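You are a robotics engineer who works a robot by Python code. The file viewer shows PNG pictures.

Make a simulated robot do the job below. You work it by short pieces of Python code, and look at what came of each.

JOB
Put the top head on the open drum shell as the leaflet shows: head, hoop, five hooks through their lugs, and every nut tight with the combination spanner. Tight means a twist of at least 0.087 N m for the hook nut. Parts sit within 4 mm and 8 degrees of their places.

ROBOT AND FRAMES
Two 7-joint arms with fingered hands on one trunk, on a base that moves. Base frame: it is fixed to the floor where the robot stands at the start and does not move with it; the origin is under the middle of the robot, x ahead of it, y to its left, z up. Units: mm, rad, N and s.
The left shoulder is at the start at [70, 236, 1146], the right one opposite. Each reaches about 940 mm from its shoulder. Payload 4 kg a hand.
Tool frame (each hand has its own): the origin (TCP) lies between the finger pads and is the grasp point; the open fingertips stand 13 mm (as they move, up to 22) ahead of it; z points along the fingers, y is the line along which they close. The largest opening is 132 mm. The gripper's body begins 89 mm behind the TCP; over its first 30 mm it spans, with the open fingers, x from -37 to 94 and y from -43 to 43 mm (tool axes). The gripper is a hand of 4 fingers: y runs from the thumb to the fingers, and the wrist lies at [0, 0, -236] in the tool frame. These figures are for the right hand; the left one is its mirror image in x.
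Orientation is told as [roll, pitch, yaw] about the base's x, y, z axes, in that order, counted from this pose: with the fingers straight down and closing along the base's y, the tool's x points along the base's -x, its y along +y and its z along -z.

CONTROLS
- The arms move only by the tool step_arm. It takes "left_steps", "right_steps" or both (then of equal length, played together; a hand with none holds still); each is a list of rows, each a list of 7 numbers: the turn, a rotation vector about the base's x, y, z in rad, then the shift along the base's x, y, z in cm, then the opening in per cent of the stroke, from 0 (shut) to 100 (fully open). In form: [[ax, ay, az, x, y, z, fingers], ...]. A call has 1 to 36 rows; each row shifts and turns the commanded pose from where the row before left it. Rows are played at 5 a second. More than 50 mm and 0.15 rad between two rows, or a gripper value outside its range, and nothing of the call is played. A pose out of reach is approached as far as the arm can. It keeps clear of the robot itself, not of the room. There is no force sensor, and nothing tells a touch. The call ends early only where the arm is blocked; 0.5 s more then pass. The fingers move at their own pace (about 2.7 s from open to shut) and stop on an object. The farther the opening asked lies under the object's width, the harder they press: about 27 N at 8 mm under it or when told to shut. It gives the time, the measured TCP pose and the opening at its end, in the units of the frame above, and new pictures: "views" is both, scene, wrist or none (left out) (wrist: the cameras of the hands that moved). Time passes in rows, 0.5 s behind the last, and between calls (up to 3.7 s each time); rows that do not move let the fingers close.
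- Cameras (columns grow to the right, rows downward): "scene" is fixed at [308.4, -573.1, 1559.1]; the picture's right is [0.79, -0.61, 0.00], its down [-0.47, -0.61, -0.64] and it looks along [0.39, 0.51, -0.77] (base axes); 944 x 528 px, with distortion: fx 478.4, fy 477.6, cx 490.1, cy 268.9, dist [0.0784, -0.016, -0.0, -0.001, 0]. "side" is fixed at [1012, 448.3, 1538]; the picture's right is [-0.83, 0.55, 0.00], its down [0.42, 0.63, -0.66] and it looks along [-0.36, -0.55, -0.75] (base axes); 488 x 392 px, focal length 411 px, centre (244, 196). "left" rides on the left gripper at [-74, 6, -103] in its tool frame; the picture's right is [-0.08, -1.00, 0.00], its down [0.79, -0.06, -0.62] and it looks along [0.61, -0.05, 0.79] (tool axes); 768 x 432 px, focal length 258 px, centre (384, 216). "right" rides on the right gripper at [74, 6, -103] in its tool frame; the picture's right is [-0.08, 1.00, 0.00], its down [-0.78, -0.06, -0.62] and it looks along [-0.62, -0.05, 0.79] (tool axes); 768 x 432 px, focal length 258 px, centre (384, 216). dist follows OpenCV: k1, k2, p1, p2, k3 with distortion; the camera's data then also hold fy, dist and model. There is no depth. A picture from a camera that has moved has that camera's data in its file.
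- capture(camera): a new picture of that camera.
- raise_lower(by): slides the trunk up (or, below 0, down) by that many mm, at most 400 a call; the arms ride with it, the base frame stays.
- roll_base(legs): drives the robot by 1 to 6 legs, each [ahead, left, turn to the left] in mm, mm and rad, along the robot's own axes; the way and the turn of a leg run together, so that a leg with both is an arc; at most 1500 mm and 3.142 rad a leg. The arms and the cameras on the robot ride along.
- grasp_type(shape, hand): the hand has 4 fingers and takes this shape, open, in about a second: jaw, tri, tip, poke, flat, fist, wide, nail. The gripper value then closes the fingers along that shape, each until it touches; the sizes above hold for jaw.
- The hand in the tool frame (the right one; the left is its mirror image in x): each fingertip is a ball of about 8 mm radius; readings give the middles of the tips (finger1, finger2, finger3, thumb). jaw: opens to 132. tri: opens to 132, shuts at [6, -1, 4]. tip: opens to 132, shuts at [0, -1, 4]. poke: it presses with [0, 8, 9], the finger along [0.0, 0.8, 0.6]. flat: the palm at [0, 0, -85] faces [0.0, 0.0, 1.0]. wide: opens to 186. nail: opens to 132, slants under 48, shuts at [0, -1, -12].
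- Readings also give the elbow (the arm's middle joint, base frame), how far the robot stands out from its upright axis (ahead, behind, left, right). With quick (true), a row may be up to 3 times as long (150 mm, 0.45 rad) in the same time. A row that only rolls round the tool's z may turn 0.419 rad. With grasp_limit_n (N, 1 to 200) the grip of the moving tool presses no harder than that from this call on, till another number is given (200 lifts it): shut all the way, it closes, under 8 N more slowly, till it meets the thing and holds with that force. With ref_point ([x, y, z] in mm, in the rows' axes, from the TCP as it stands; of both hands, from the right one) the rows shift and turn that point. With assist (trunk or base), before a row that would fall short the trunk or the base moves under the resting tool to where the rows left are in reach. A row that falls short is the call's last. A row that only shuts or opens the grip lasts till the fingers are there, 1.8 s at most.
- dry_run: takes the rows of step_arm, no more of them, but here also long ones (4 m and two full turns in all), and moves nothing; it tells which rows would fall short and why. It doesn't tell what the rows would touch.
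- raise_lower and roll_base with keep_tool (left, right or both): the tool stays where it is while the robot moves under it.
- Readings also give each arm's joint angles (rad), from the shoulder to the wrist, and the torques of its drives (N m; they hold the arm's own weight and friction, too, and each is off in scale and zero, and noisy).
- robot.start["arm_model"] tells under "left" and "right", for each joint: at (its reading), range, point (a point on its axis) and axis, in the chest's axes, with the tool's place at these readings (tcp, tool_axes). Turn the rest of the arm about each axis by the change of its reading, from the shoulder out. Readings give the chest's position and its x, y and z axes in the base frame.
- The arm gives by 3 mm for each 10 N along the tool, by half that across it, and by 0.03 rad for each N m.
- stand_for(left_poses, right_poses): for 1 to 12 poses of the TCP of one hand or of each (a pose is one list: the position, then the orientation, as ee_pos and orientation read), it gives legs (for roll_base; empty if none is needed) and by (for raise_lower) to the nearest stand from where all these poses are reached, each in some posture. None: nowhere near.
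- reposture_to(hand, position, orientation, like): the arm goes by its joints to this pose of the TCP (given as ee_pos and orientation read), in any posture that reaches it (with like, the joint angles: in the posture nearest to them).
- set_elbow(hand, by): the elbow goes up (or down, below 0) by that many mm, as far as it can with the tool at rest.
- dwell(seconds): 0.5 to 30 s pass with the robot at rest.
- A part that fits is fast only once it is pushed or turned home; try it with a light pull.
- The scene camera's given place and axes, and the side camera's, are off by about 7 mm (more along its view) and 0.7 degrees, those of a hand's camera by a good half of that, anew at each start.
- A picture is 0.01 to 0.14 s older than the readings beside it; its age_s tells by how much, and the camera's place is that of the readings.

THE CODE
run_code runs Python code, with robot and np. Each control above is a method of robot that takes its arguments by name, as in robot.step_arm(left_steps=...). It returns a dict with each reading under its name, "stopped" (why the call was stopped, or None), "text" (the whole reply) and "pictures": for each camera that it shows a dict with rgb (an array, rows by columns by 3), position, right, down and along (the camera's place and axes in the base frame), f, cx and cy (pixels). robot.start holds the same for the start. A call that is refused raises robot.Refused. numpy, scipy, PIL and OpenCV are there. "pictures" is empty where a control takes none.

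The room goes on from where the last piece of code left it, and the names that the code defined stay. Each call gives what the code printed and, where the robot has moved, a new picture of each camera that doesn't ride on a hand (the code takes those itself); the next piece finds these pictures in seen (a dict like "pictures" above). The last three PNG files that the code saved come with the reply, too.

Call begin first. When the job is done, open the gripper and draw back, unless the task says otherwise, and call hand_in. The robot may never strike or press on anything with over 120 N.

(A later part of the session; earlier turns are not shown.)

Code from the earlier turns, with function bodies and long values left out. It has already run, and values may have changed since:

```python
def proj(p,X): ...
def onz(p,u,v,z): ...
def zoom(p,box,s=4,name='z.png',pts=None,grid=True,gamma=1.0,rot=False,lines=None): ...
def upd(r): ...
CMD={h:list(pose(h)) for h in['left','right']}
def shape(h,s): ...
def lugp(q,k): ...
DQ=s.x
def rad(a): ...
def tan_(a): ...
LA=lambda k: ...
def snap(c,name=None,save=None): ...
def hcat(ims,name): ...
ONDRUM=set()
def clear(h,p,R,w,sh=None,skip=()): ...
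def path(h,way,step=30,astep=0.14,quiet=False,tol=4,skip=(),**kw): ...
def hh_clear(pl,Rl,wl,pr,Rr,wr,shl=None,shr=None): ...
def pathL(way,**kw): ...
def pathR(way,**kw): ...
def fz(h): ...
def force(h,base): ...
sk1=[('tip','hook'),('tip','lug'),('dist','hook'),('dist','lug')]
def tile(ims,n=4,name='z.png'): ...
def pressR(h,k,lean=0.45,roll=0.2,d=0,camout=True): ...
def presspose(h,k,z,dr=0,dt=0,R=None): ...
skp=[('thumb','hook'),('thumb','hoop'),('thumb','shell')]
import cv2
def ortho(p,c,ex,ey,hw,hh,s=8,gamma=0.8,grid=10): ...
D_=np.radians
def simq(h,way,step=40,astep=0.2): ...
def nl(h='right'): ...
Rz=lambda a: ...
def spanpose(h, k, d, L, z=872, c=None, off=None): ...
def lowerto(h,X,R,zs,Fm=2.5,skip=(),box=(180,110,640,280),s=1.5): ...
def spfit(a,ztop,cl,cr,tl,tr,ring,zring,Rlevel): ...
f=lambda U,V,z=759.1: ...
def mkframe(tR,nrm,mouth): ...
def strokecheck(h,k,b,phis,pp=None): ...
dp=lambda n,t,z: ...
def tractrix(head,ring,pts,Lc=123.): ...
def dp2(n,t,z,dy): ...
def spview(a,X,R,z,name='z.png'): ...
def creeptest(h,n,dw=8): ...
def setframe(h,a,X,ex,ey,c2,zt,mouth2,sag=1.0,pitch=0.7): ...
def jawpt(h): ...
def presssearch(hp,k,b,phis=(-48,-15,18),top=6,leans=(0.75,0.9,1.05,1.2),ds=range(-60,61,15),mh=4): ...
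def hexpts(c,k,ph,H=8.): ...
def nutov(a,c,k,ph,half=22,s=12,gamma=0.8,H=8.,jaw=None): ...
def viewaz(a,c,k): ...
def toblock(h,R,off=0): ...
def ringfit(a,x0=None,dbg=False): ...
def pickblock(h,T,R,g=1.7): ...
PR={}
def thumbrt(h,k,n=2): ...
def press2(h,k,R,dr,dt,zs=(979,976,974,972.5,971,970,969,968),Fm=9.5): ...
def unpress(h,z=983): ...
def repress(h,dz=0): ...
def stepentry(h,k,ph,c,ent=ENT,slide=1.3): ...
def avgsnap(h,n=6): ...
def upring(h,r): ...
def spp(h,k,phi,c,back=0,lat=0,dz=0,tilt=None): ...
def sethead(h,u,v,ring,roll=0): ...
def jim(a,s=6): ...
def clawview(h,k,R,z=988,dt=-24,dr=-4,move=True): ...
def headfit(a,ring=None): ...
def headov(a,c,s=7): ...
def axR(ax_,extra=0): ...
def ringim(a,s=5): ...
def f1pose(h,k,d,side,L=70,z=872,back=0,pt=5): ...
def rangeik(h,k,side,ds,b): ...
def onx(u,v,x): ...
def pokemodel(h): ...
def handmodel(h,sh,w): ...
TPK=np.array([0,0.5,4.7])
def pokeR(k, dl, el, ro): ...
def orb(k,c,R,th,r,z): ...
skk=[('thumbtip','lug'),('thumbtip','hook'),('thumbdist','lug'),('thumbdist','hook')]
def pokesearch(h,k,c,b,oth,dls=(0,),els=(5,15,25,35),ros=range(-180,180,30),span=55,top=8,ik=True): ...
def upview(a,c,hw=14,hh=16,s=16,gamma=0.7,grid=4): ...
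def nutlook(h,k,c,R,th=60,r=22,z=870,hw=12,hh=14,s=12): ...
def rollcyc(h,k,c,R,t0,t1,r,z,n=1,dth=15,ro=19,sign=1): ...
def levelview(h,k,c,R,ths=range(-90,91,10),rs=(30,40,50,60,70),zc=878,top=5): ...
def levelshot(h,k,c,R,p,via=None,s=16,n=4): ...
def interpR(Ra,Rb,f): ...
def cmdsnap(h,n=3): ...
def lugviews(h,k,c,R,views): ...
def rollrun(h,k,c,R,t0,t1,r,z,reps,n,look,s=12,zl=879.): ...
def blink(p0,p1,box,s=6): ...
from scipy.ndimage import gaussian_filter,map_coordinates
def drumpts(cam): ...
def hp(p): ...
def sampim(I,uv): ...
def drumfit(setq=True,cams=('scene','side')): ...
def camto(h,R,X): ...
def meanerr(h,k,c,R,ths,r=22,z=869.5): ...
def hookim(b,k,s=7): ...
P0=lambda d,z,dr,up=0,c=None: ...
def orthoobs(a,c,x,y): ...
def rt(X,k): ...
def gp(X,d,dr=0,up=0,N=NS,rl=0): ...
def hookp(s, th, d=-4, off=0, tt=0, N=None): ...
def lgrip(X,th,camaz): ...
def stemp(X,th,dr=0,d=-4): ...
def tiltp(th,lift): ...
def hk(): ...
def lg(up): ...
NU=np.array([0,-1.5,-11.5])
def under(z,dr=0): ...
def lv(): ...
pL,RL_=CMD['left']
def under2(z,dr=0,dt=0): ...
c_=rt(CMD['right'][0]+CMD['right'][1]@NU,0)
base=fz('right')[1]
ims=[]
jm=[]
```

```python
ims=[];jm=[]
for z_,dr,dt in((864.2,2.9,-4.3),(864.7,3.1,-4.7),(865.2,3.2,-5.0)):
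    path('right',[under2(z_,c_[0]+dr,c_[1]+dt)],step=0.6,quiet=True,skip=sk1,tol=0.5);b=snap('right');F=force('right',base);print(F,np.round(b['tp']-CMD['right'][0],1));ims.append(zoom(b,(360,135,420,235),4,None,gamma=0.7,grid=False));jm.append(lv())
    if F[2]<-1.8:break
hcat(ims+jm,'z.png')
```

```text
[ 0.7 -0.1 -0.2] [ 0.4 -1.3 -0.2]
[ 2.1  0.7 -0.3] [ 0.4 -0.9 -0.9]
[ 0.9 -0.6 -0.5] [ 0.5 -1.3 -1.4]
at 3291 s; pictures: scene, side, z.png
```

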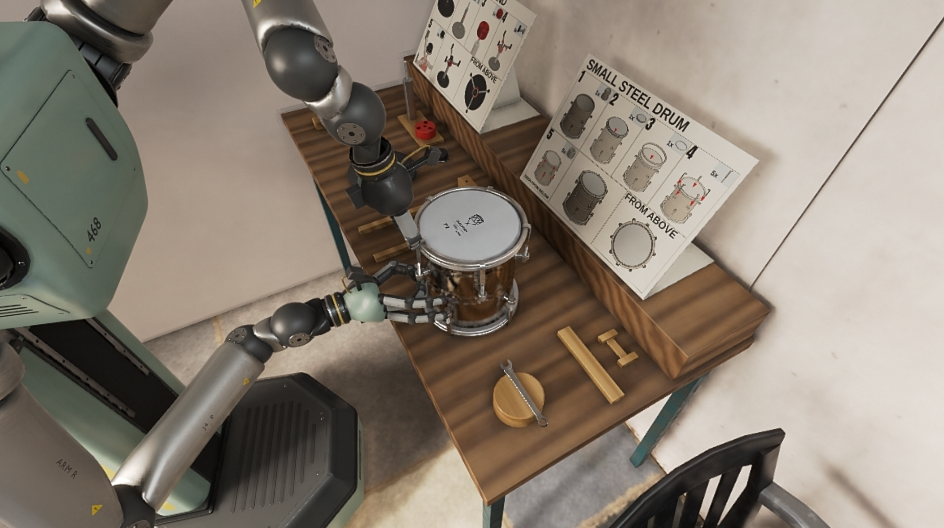

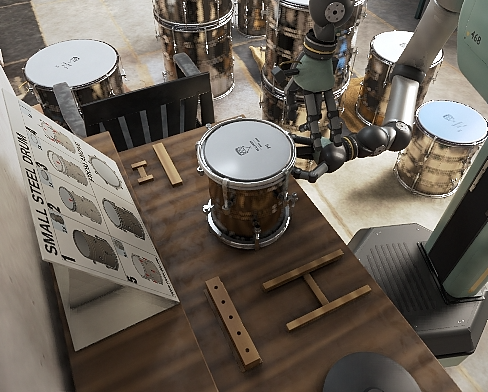

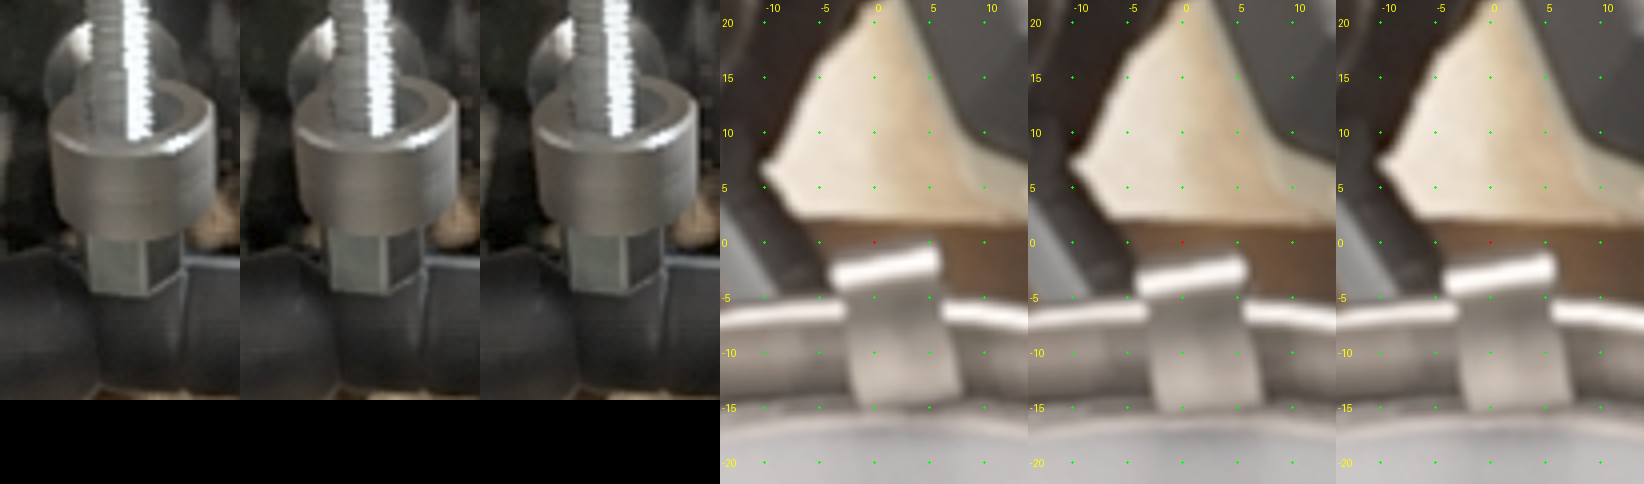

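```python
ims=[];jm=[]
for z_,dr,dt in((863.2,3.5,-5.0),(861.2,3.7,-5.0),(857,3.7,-5.0)):
    path('right',[under2(z_,c_[0]+dr,c_[1]+dt)],step=1.5,quiet=True,skip=sk1,tol=0.5);b=snap('right');ims.append(zoom(b,(360,135,420,235),4,None,gamma=0.7,grid=False));jm.append(lv())
hcat(ims+jm,'z.png')
```

```text
at 3297 s; pictures: scene, side, z.png
```

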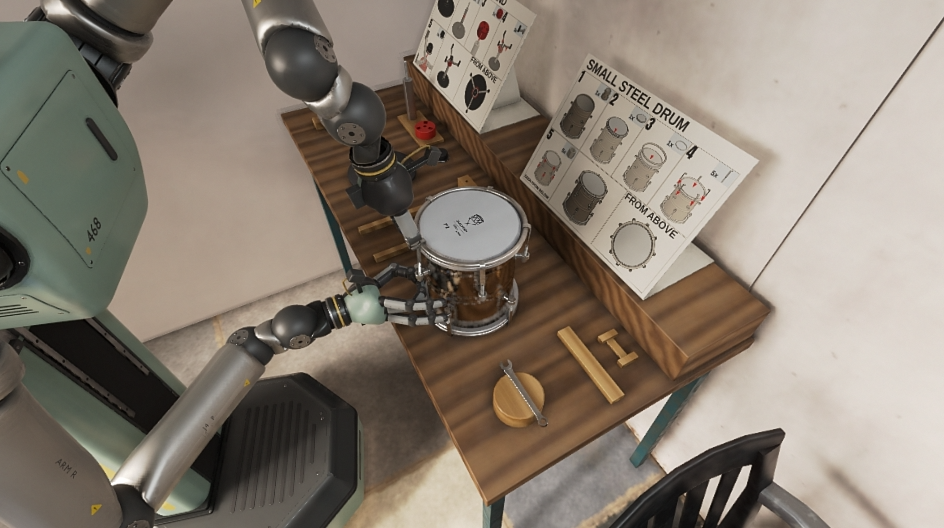

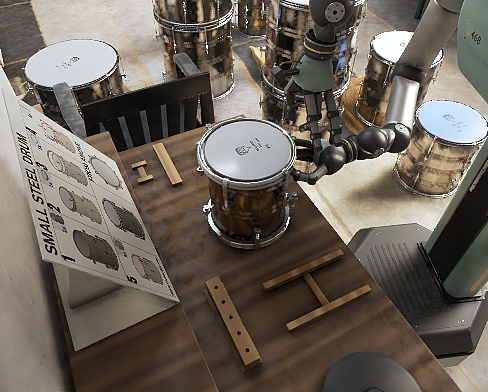

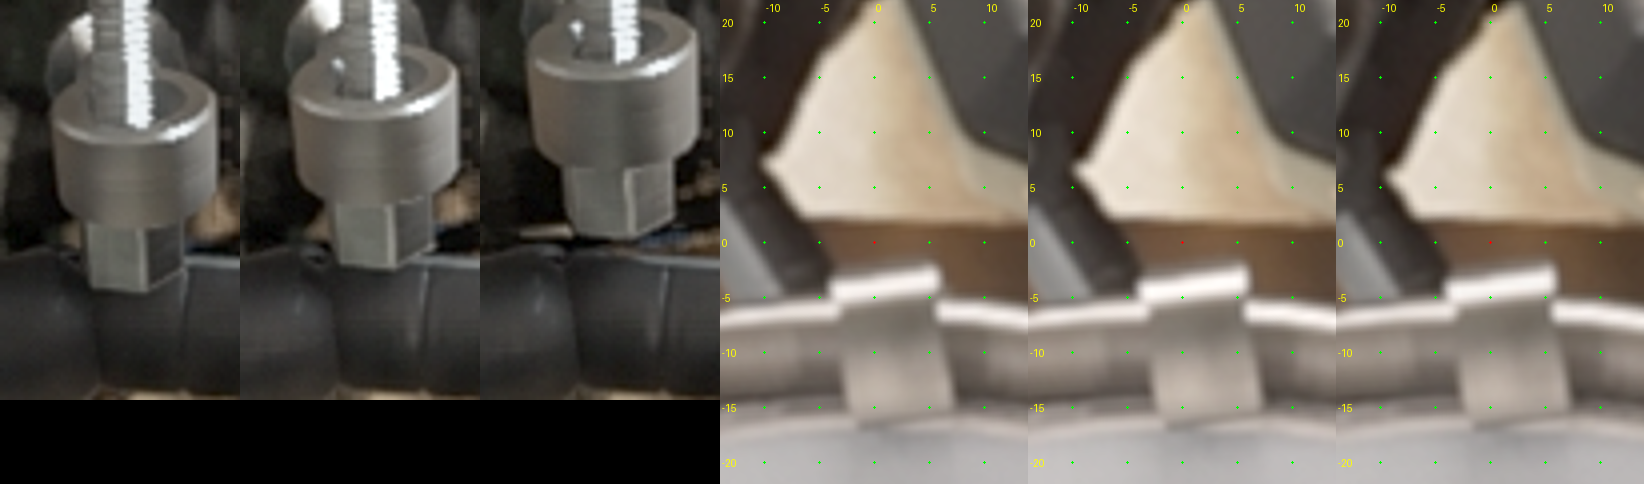

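```python
ONDRUM.add(0)
pR,RR=CMD['right'];path('right',[(pR-30*RR[:,2]-[0,0,3],RR),(pR-75*RR[:,2],RR)],step=12,quiet=True,skip=sk1,tol=0.5);shape('right','poke')
RP0L=pressR('left',0,.45,.1,15,True);Xh=np.r_[DQ[:2],1050]+85*rad(LA(0))
wayL=[(CMD['left'][0]+[0,0,30],None,24),lgrip(Xh,5,-170),lgrip(Xh,0,-85),presspose('left',0,1030,dr=-10,dt=-20,R=RP0L),presspose('left',0,995,dt=-24,dr=-4,R=RP0L)];print(simq('left',wayL))
pathL(wayL,step=30,astep=0.149,quiet=True,skip=skp,grasp_limit_n=200)
c0=np.r_[lugp(DQ,0)[:2],871.];RK0=pokeR(0,0,35,12);wayR=[orb(0,c0,RK0,0,70,872),orb(0,c0,RK0,0,32,872)];print(simq('right',wayR),[clear('right',*orb(0,c0,RK0,t,10,869.5),0,skip=skk) for t in(-60,0,70)],[hh_clear(*presspose('left',0,972,R=RP0L),32,*orb(0,c0,RK0,t,10,869.5),0,'tip','poke') for t in(-60,0,70)])
pathR(wayR,step=20,astep=0.13,quiet=True,skip=skk)
a,im=clawview('left',0,RP0L,z=990);b=snap('right');print(np.round(a['tp']-CMD['left'][0],1),np.round(b['tp']-CMD['right'][0],1))
hcat([im,ortho(a,np.r_[c0[:2],880]+14*rad(LA(0)),-tan_(LA(0)),rad(LA(0)),25,30,s=10,grid=5,gamma=0.6)],'z.png')
```

```text
((0.35, 3, 14), (95, 'shell', 24), array([ 2.02,  0.29, -2.06,  1.42, -1.01,  0.89,  1.95]))
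hand-hand (126.8, 'sparetip', 'cam')
((0.14, 4, 7), (93, 'lug0', 24), array([ 0.28,  0.76, -1.19,  2.29,  0.45, -0.73,  0.65])) [(9.4, 'curl', 'hook0'), (15.8, 'curl', 'hook0'), (10.9, 'curl', 'hook0')] [(31.9, 'thumbtip', 'curl'), (36.3, 'thumbtip', 'curl'), (30.3, 'thumbtip', 'curl')]
hand-hand (69.3, 'thumbtip', 'curl')
[-0.7 -1.1 -0.1] [ 0.4 -0.8  0.8]
at 3313 s; pictures: scene, side, z.png
```

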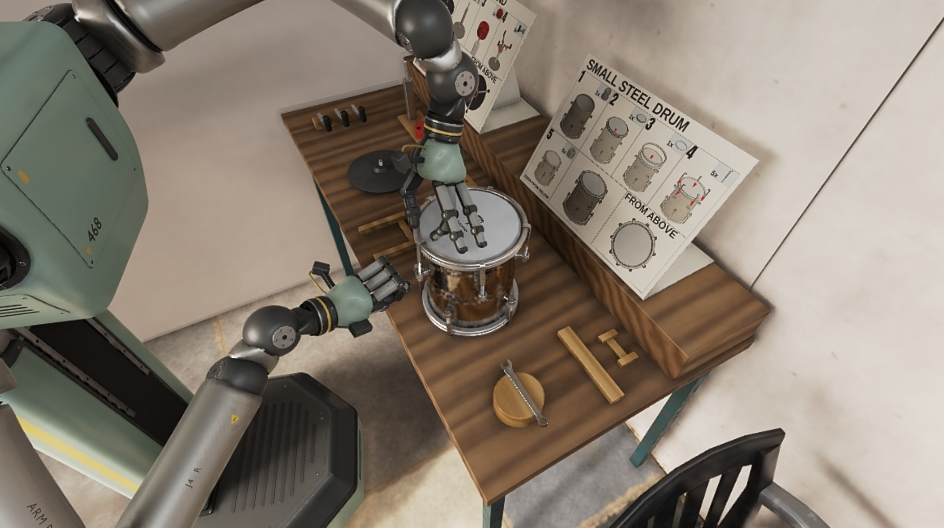

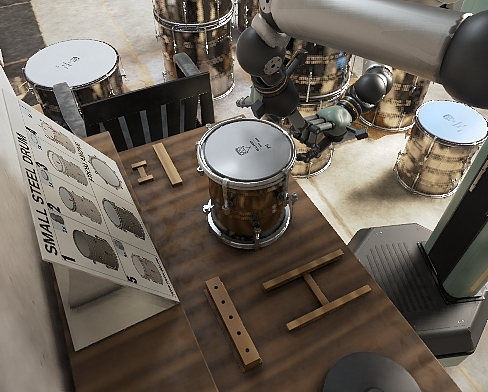

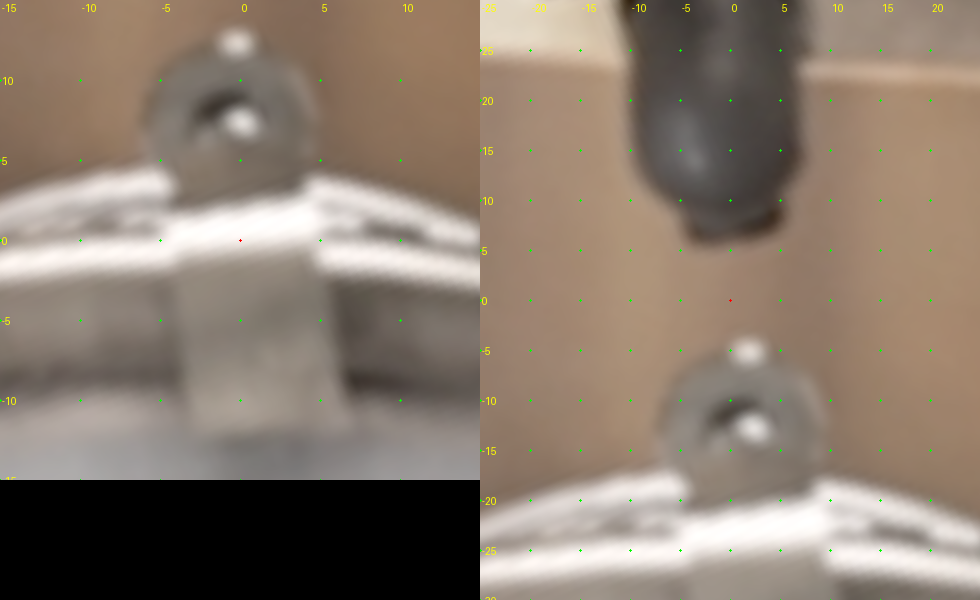

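```python
def topmeas(a,k,c,x,y,z,off=14):
    u,v=proj(a,np.r_[c[:2],880]+(off+y)*rad(LA(k))-x*tan_(LA(k)))[0];return onz(a,u,v,z)
Lm=topmeas(a,0,c0,1.2,-12.7,888);Bm=topmeas(a,0,c0,-1.3,16.5,872);Bc=CMD['right'][0]+RK0@TPK
print(rt(Lm,0),rt(Bm,0),rt(Bc,0),rt(a['position'],0));c0n=np.r_[(Lm-Bm+Bc)[:2],871];print(rt(c0n,0))
RPa=Rz(D_(8))@RP0L;RPc=Rz(D_(-8))@RP0L
z_=press2('left',0,RPa,-0.5,0,zs=(981,978,976,974,972.5),Fm=9)
path('left',[presspose('left',0,z_,dr=1.0,dt=0,R=RPc)],step=5,astep=0.06,skip=skp,quiet=True,tol=0);print(thumbrt('left',0))
path('left',[presspose('left',0,984,dr=1.0,dt=0,R=RPc)],step=4,skip=skp,quiet=True,tol=0)
im0=im;a,im=clawview('left',0,RP0L,z=990);hcat([im0,im],'y.png')
V=lugviews('right',0,c0n,RK0,[(45,40,868),(65,24,868),(75,34,830)])
```

```text
[  1.1  -1.  888. ] [ 31.6   1.2 872. ] [ 32.   0. 872.] [  -3.5    4.  1117.4]
[  1.5  -2.2 871. ]
hover [ 98.8   0.3 982.3]
981 [0.6 2.  1.9] [ 97.6   0.4 980.7]
978 [0.7 1.9 3.4] [ 97.4  -0.2 980.2]
976 [-1.3  2.4  7.8] [ 97.1  -0.1 980.4]
974 [ 0.3  2.5 10.1] [ 97.3   0.4 980.2]
[100.    1.3 978.7]
err [ 0.5 -1.   0.8] viewaz -9 el 18 dist 141
err [ 0.5 -1.6  0.7] viewaz -14 el 20 dist 126
err [ 0.7 -1.9  0.6] viewaz -9 el 3 dist 115
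at 3326 s; pictures: scene, side, y.png, z.png
```

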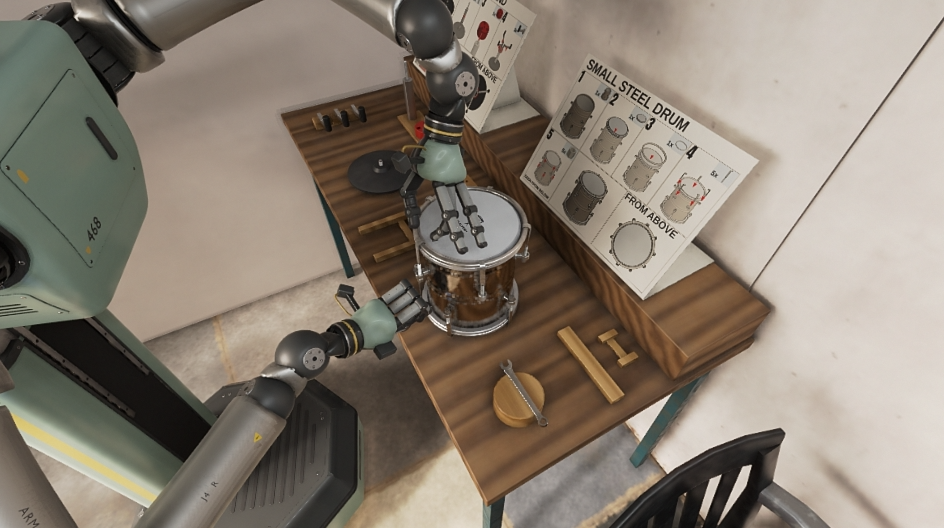

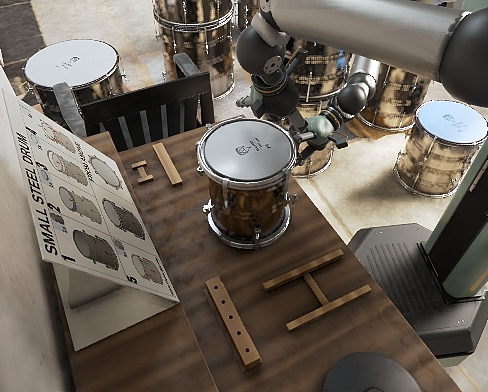

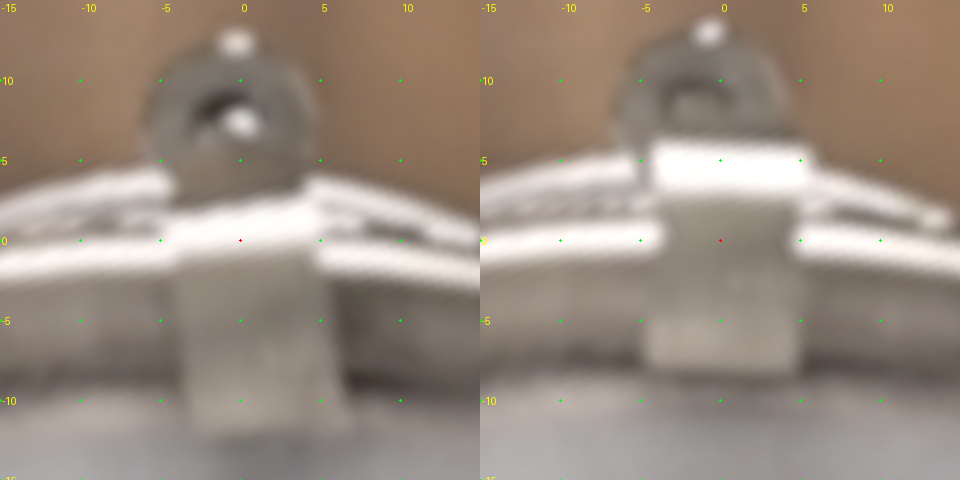

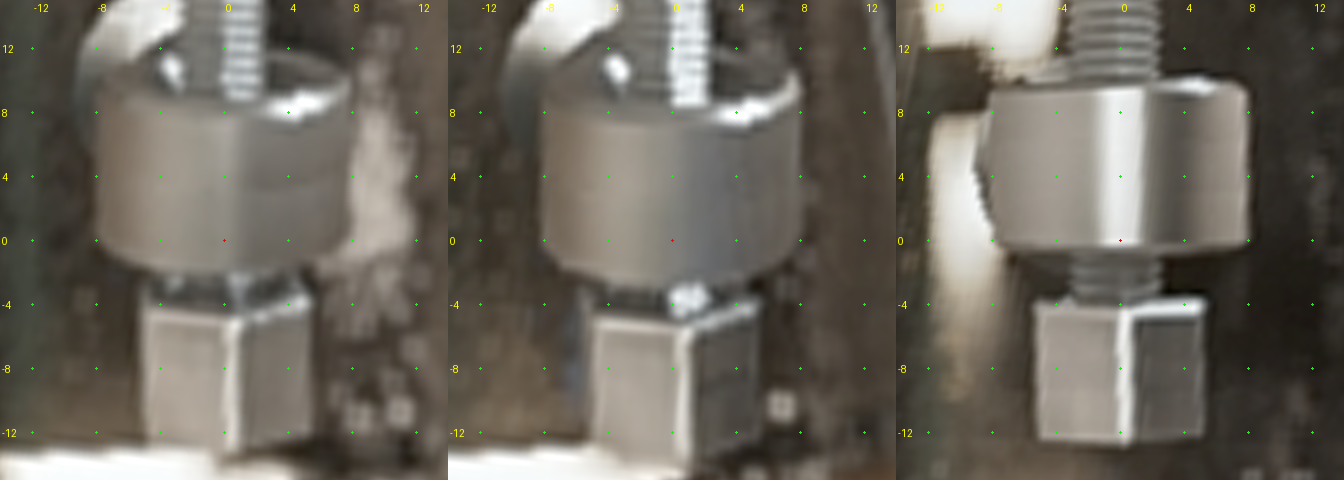

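```python
def gray(im):return gaussian_filter(np.array(im.convert('L')).astype(np.float32),2)
def rollsafe(h,k,c,R,t0,t1,r,zs,look,zl=877.,s=12,lim=1.6,show=1):
    def lk():
        path(h,[orb(k,c,R,*look)],step=20,skip=skk,quiet=True,tol=1.5);a=cmdsnap(h,2);return upview(a,np.r_[c[:2],zl],13,15,s,grid=0),upview(a,np.r_[c[:2],zl],12,15,s)
    g0,im=lk();ims=[im];T=gray(g0)[int(2.5*s):int(14*s),4*s:22*s]
    for i,z in enumerate(zs):
        path(h,[orb(k,c,R,t1,21,z)],step=20,skip=skk,quiet=True,tol=1.5);rollcyc(h,k,c,R,t0,t1,r,z,n=1,ro=20)
        g,im=lk();m=cv2.matchTemplate(gray(g),T,cv2.TM_CCOEFF_NORMED);_,v,_,loc=cv2.minMaxLoc(m);dx=(loc[0]-4*s)/s;print(z,'drift',round(dx,1),round(v,2),end=' | ')
        if (i+1)%show==0 or i==len(zs)-1:ims.append(im)
        if abs(dx)>lim or v<0.6:ims.append(im);print('ABORT');break
    tile(ims,5)
z_=press2('left',0,RP0L,1.5,0,zs=(979,976,974,972.5,971),Fm=10)
c0=c0n.copy()
rollsafe('right',0,c0,RK0,-35,60,11.6,[866.4,866.4],(65,26,866));print(thumbrt('left',0))
```

```text
hover [101.4   1.  983.2]
979 [-1.2  0.4  1.2] [100.1   1.5 980.7]
976 [-0.1  3.8  6. ] [100.9   0.6 977.7]
974 [-0.   4.4 10.4] [101.    0.7 977.4]
866.4 drift 0.9 0.98 | 866.4 drift 0.4 0.98 | [101.    1.4 978.7]
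at 3338 s; pictures: scene, side, z.png
```

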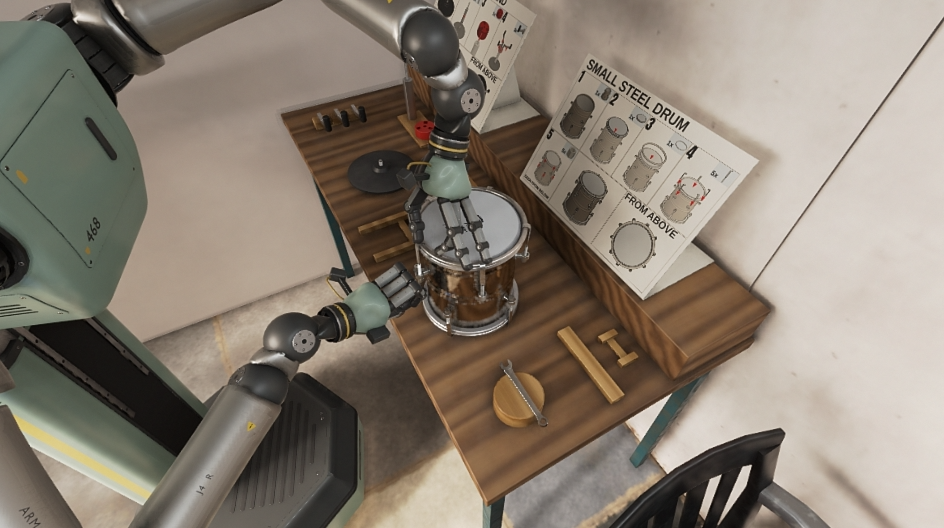

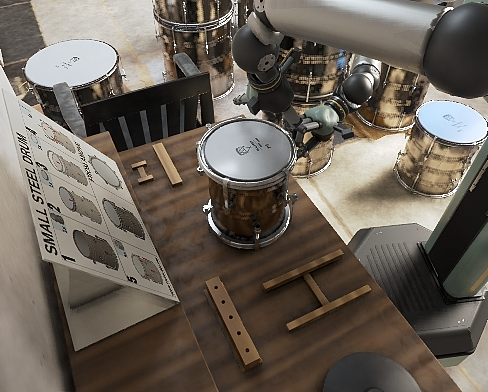

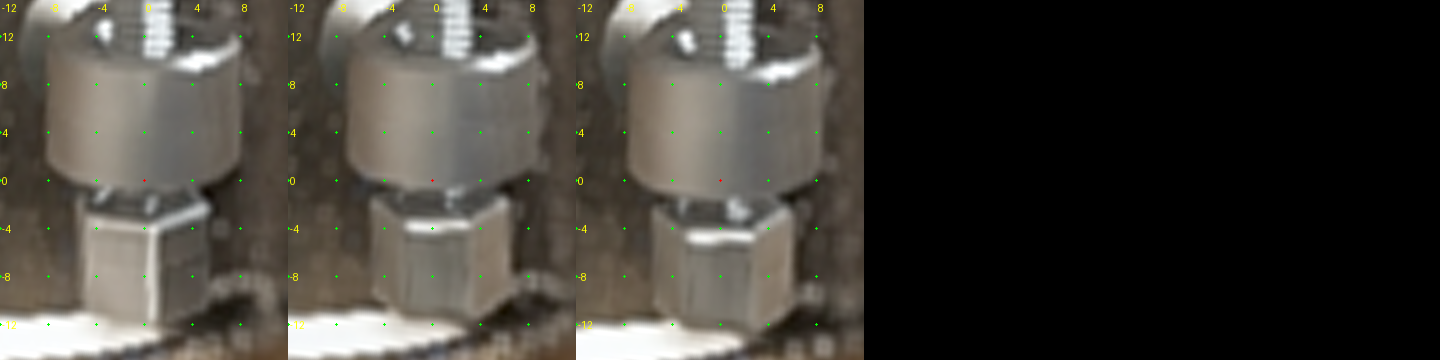

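```python
rollsafe('right',0,c0,RK0,-55,65,11.3,list(np.round(866.4+0.1*np.arange(10),1)),(65,26,866),show=2);print(thumbrt('left',0))
```

```text
866.4 drift 0.2 0.97 | 866.5 drift -1.0 0.96 | 866.6 drift 0.5 0.98 | 866.7 drift -0.4 0.97 | 866.8 drift -0.4 0.98 | 866.9 drift 0.6 0.98 | 867.0 drift -0.4 0.97 | 867.1 drift -0.1 0.97 | 867.2 drift -0.1 0.98 | 867.3 drift 0.0 0.98 | [101.2   2.2 978.4]
at 3381 s; pictures: scene, side, z.png
```

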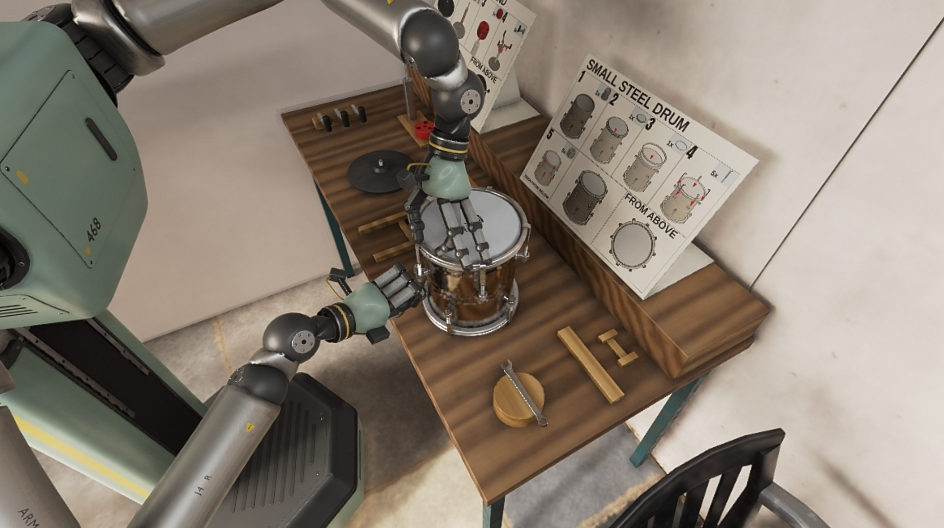

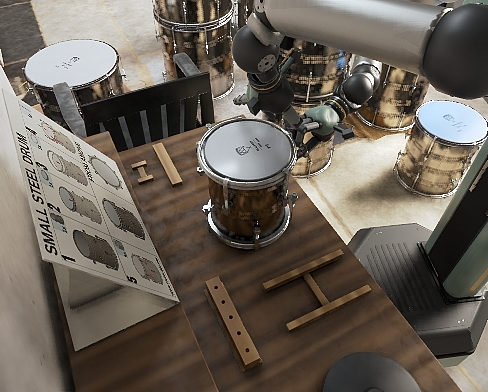

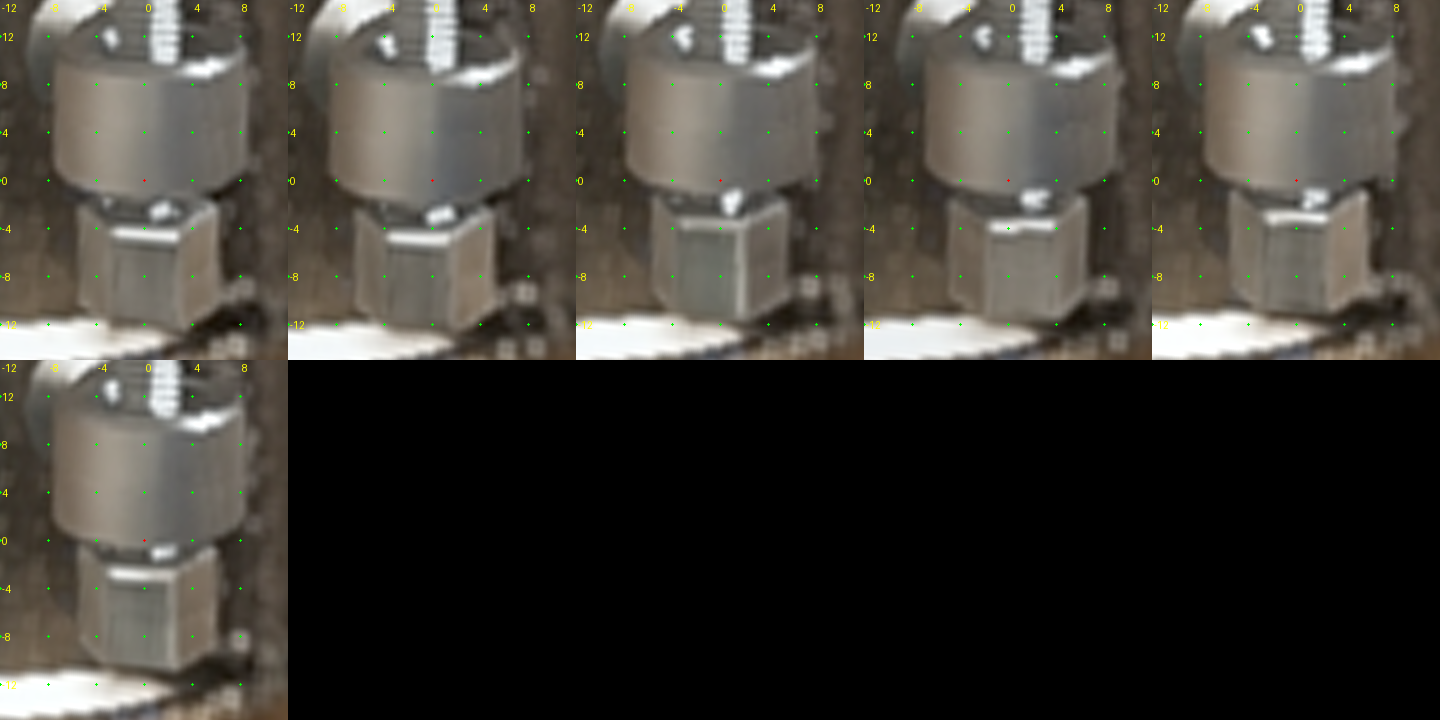

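```python
rollsafe('right',0,c0,RK0,-58,68,11.0,list(np.round(np.minimum(867.6+0.13*np.arange(16),869.3),1)),(65,26,866),show=2,lim=1.8);print(thumbrt('left',0))
```

```text
867.6 drift 0.3 0.98 | 867.7 drift 0.2 0.98 | 867.9 drift -0.1 0.98 | 868.0 drift -0.4 0.97 | 868.1 drift -1.0 0.98 | 868.2 drift -1.2 0.96 | 868.4 drift -1.1 0.97 | 868.5 drift -1.4 0.97 | 868.6 drift -2.0 0.96 | ABORT
[101.1   2.2 978.3]
at 3421 s; pictures: scene, side, z.png
```

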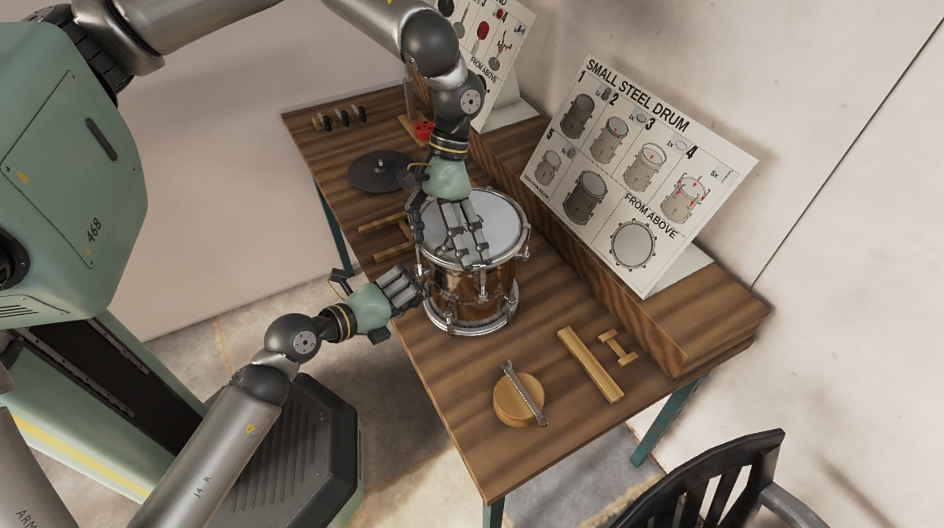

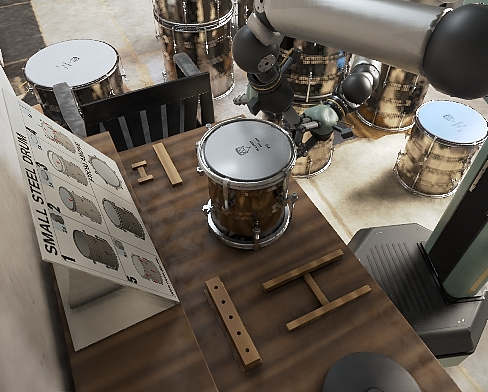

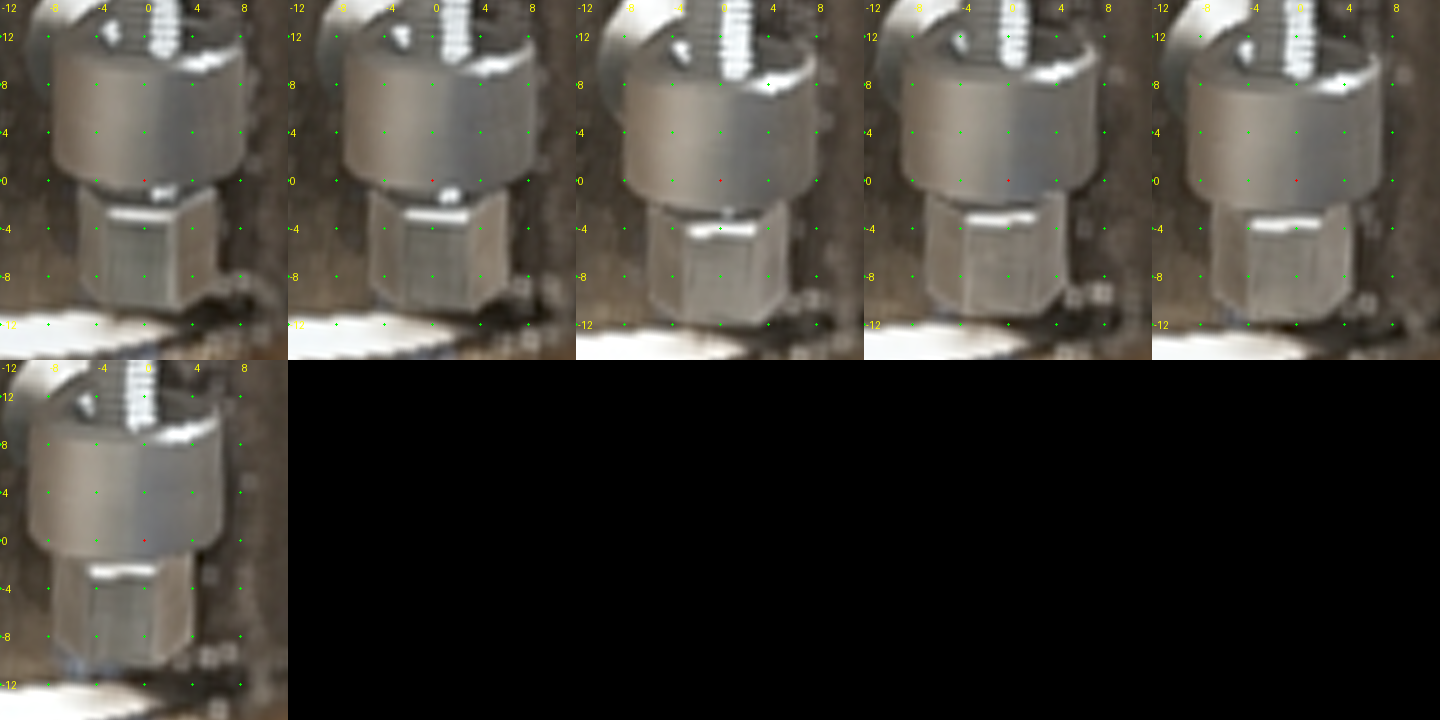

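```python
unpress('left');old=lugp(DQ,0);x=drumfit(True);print(np.round(lugp(DQ,0)-old,1))
path('right',[orb(0,c0,RK0,30,32,870),orb(0,c0,RK0,0,32,872)],step=15,quiet=True,skip=skk)
im0=im;a,im=clawview('left',0,RP0L,z=990);b=snap('right');print(np.round(a['tp']-CMD['left'][0],1),np.round(b['tp']-CMD['right'][0],1))
hcat([im,ortho(a,np.r_[c0[:2],880]+14*rad(LA(0)),-tan_(LA(0)),rad(LA(0)),25,30,s=10,grid=5,gamma=0.6)],'z.png')
```

```text
drum shift [ 5.3 -6.7] deg 6.93 cost 4.179 [array([ 6.3, -7.1, 10.6]), array([ 4.6, -6.9, 11.5])]
[ 0.2 -0.5  0. ]
[-0.9 -0.3 -0.3] [ 0.9 -3.5  0.4]
at 3425 s; pictures: scene, side, z.png
```

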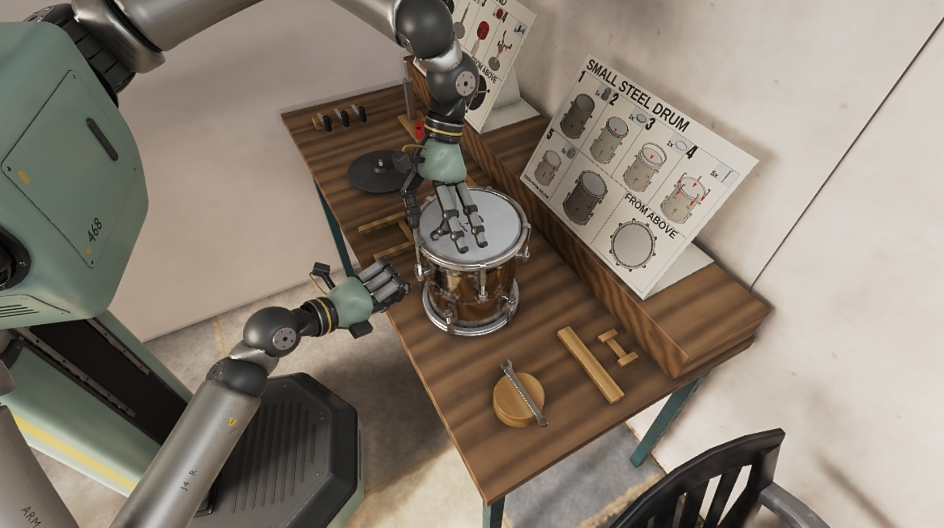

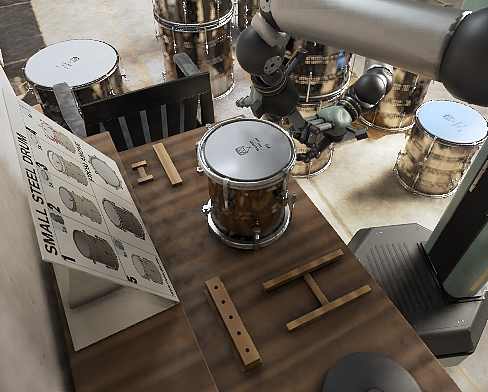

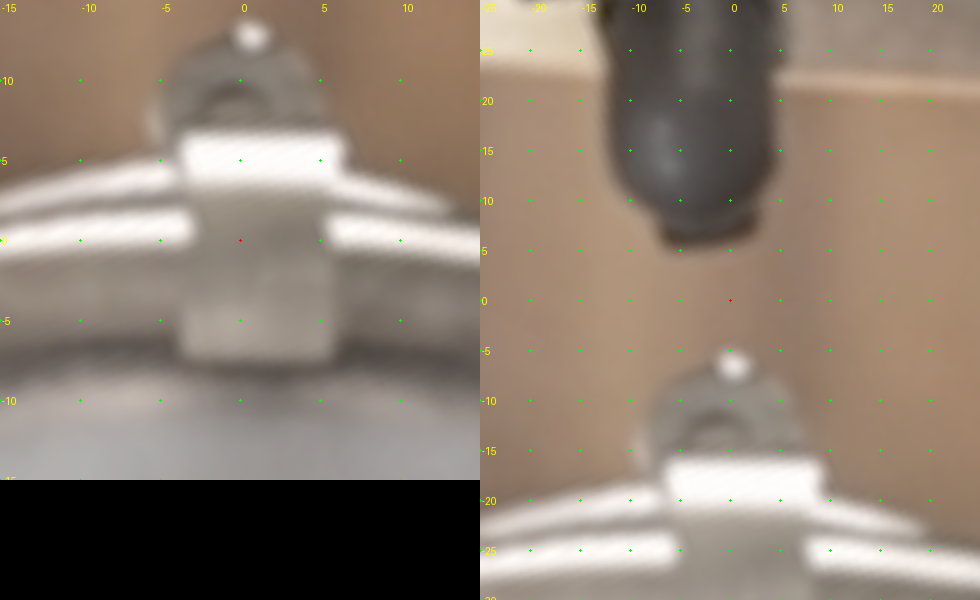

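```python
def rollsafe(h,k,c,R,t0,t1,r,zs,look,zl=877.,s=12,lim=2.0,show=1):
    c=c.copy();cw=c.copy();E=[]
    def lk():
        path(h,[orb(k,c,R,*look)],step=20,skip=skk,quiet=True,tol=1.5);a=cmdsnap(h,2);E.append(a['meas']['tp']-a['tp'])
        return upview(a['meas'],np.r_[cw[:2],zl],14,15,s,grid=0),upview(a['meas'],np.r_[cw[:2],zl],12,15,s)
    lk();g0,im=lk();e0=np.mean(E,0);ims=[im];T=gray(g0)[int(2.5*s):int(14*s),5*s:23*s];ef=e0.copy();dprev=0
    for i,z in enumerate(zs):
        c=cw-(ef-e0)*[1,1,0];dz=-(ef-e0)[2]
        path(h,[orb(k,c,R,t1,21,z)],step=20,skip=skk,quiet=True,tol=1.5);rollcyc(h,k,c,R,t0,t1,r,z+dz,n=1,ro=20)
        g,im=lk();ef=0.7*ef+0.3*E[-1];m=cv2.matchTemplate(gray(g),T,cv2.TM_CCOEFF_NORMED);_,v,_,loc=cv2.minMaxLoc(m);dx=(loc[0]-5*s)/s;print(z,round(dx,1),round(v,2),end=' | ')
        if (i+1)%show==0 or i==len(zs)-1:ims.append(im)
        if abs(dx)>lim+1.2 or min(abs(dx),abs(dprev))>lim or v<0.6:ims.append(im);print('ABORT');break
        dprev=dx
    print('\nerr0',np.round(e0,1),'errf',np.round(ef,1));tile(ims,5);return c
Lm=topmeas(a,0,c0,-0.3,-14.2,888);Bm=topmeas(a,0,c0,-4.0,15.8,872);Bc=CMD['right'][0]+RK0@TPK
c0n=np.r_[(Lm-Bm+Bc)[:2],871];print(rt(c0,0),rt(c0n,0));c0=c0n-0.3*rad(LA(0))+0.7*tan_(LA(0))
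PR['left'].update(dr=1.3,dt=-1.5);repress('left');print(thumbrt('left',0))
path('right',[orb(0,c0,RK0,35,28,868)],step=15,quiet=True,skip=skk)
c0=rollsafe('right',0,c0,RK0,-58,68,11.0,list(np.round(np.minimum(868.6+0.1*np.arange(14),869.4),1)),(65,26,866),show=2);print(thumbrt('left',0))
```

```text
[  1.7  -2.7 871. ] [  2.4  -6.1 871. ]
[101.1  -0.4 978.5]
868.6 -1.3 0.99 | 868.7 -1.2 0.99 | 868.8 -0.2 0.98 | 868.9 -0.7 0.98 | 869.0 -1.2 0.99 | 869.1 -1.5 0.99 | 869.2 -0.3 0.98 | 869.3 -0.3 0.98 | 869.4 -0.8 0.98 | 869.4 -0.9 0.98 | 869.4 -0.3 0.98 | 869.4 -0.8 0.99 | 869.4 -1.0 0.99 | 869.4 -0.8 0.98 | 
err0 [ 0.1 -3.2  0.2] errf [ 0.1 -4.1  0.7]
[100.8  -0.8 978.3]
at 3494 s; pictures: scene, side, z.png
```

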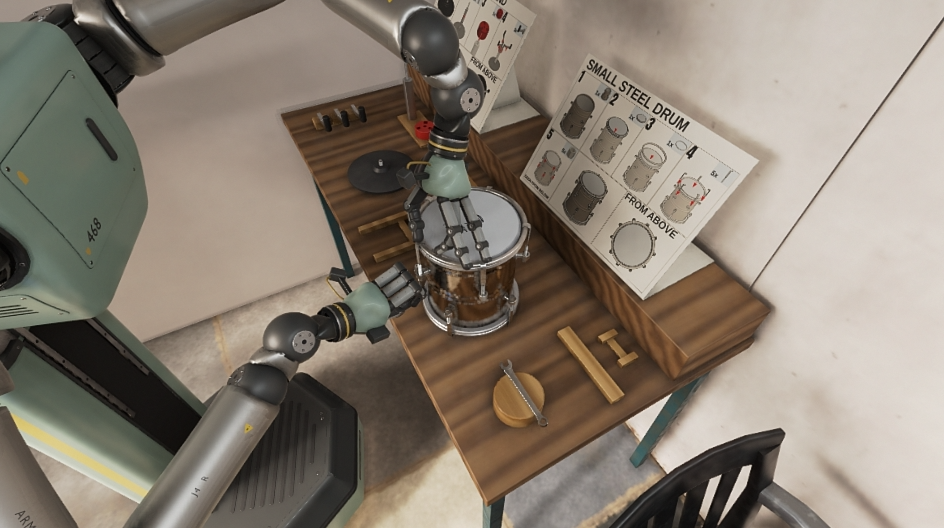

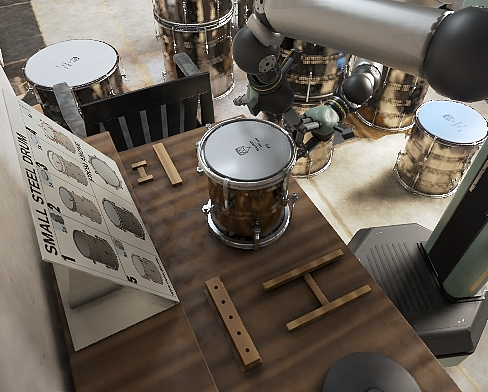

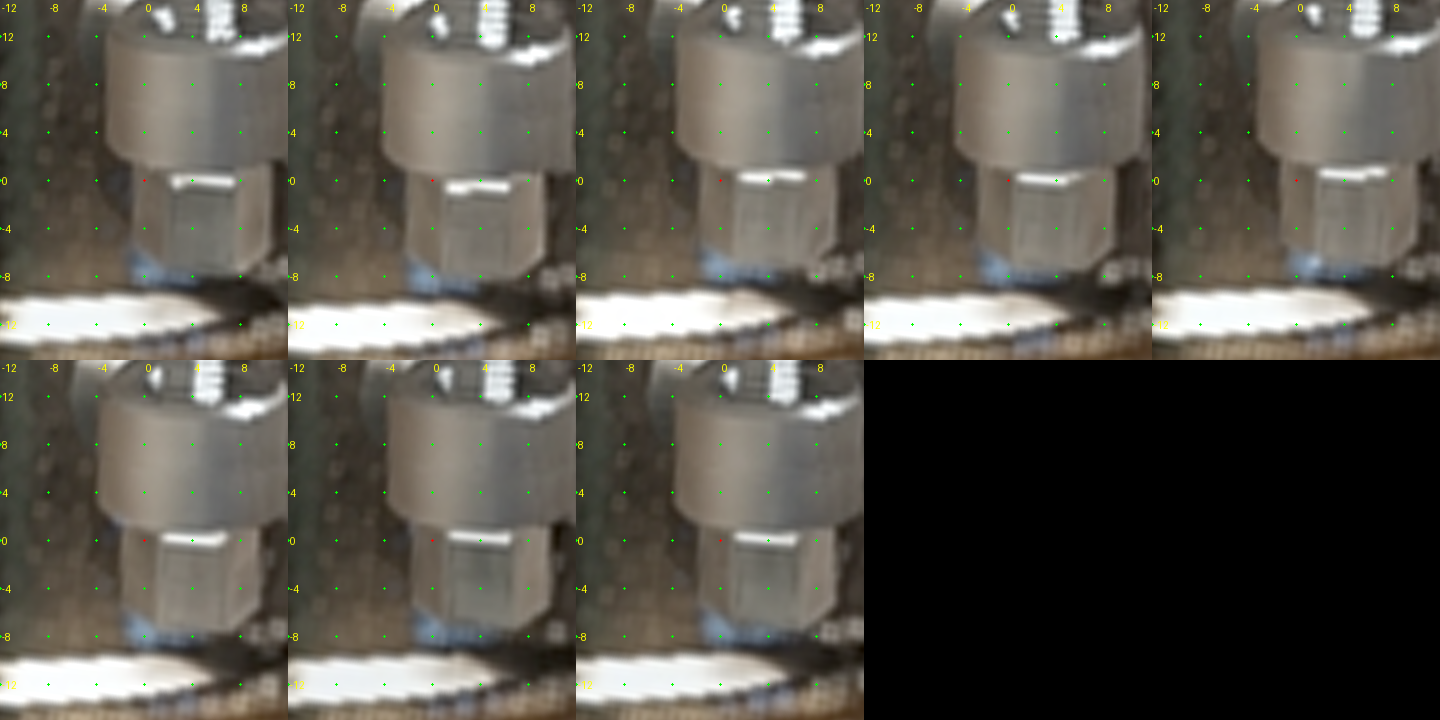

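```python
def lvl(h,k,c,R,th=75,r=34,z=828,s=16,via=(65,26,866)):
    path(h,[orb(k,c,R,th,r,z)],step=20,skip=skk,quiet=True,tol=2);upd(robot.dwell(seconds=0.5));a=cmdsnap(h,4);v=a['position']-np.r_[c[:2],879];print('el',round(np.degrees(np.arctan2(v[2],np.hypot(*v[:2]))),1),'az',round(viewaz(a,c,k)));return upview(a,np.r_[c[:2],879],12,15,s)
ims=[lvl('right',0,c0,RK0,z=824)]
for t0_,t1_,r_,z_ in[(-40,10,10.6,869.6),(-15,45,10.6,869.6)]:
    path('right',[orb(0,c0,RK0,65,26,866),orb(0,c0,RK0,45,21,z_),orb(0,c0,RK0,t1_,21,z_)],step=20,skip=skk,quiet=True,tol=2);rollcyc('right',0,c0,RK0,t0_,t1_,r_,z_,n=1,dth=10,ro=20);path('right',[orb(0,c0,RK0,50,24,868)],step=20,skip=skk,quiet=True,tol=2);ims.append(lvl('right',0,c0,RK0,z=824))
hcat(ims,'z.png')
```

```text
el -0.5 az -9
el -0.5 az -9
el -0.5 az -9
at 3508 s; pictures: scene, side, z.png
```

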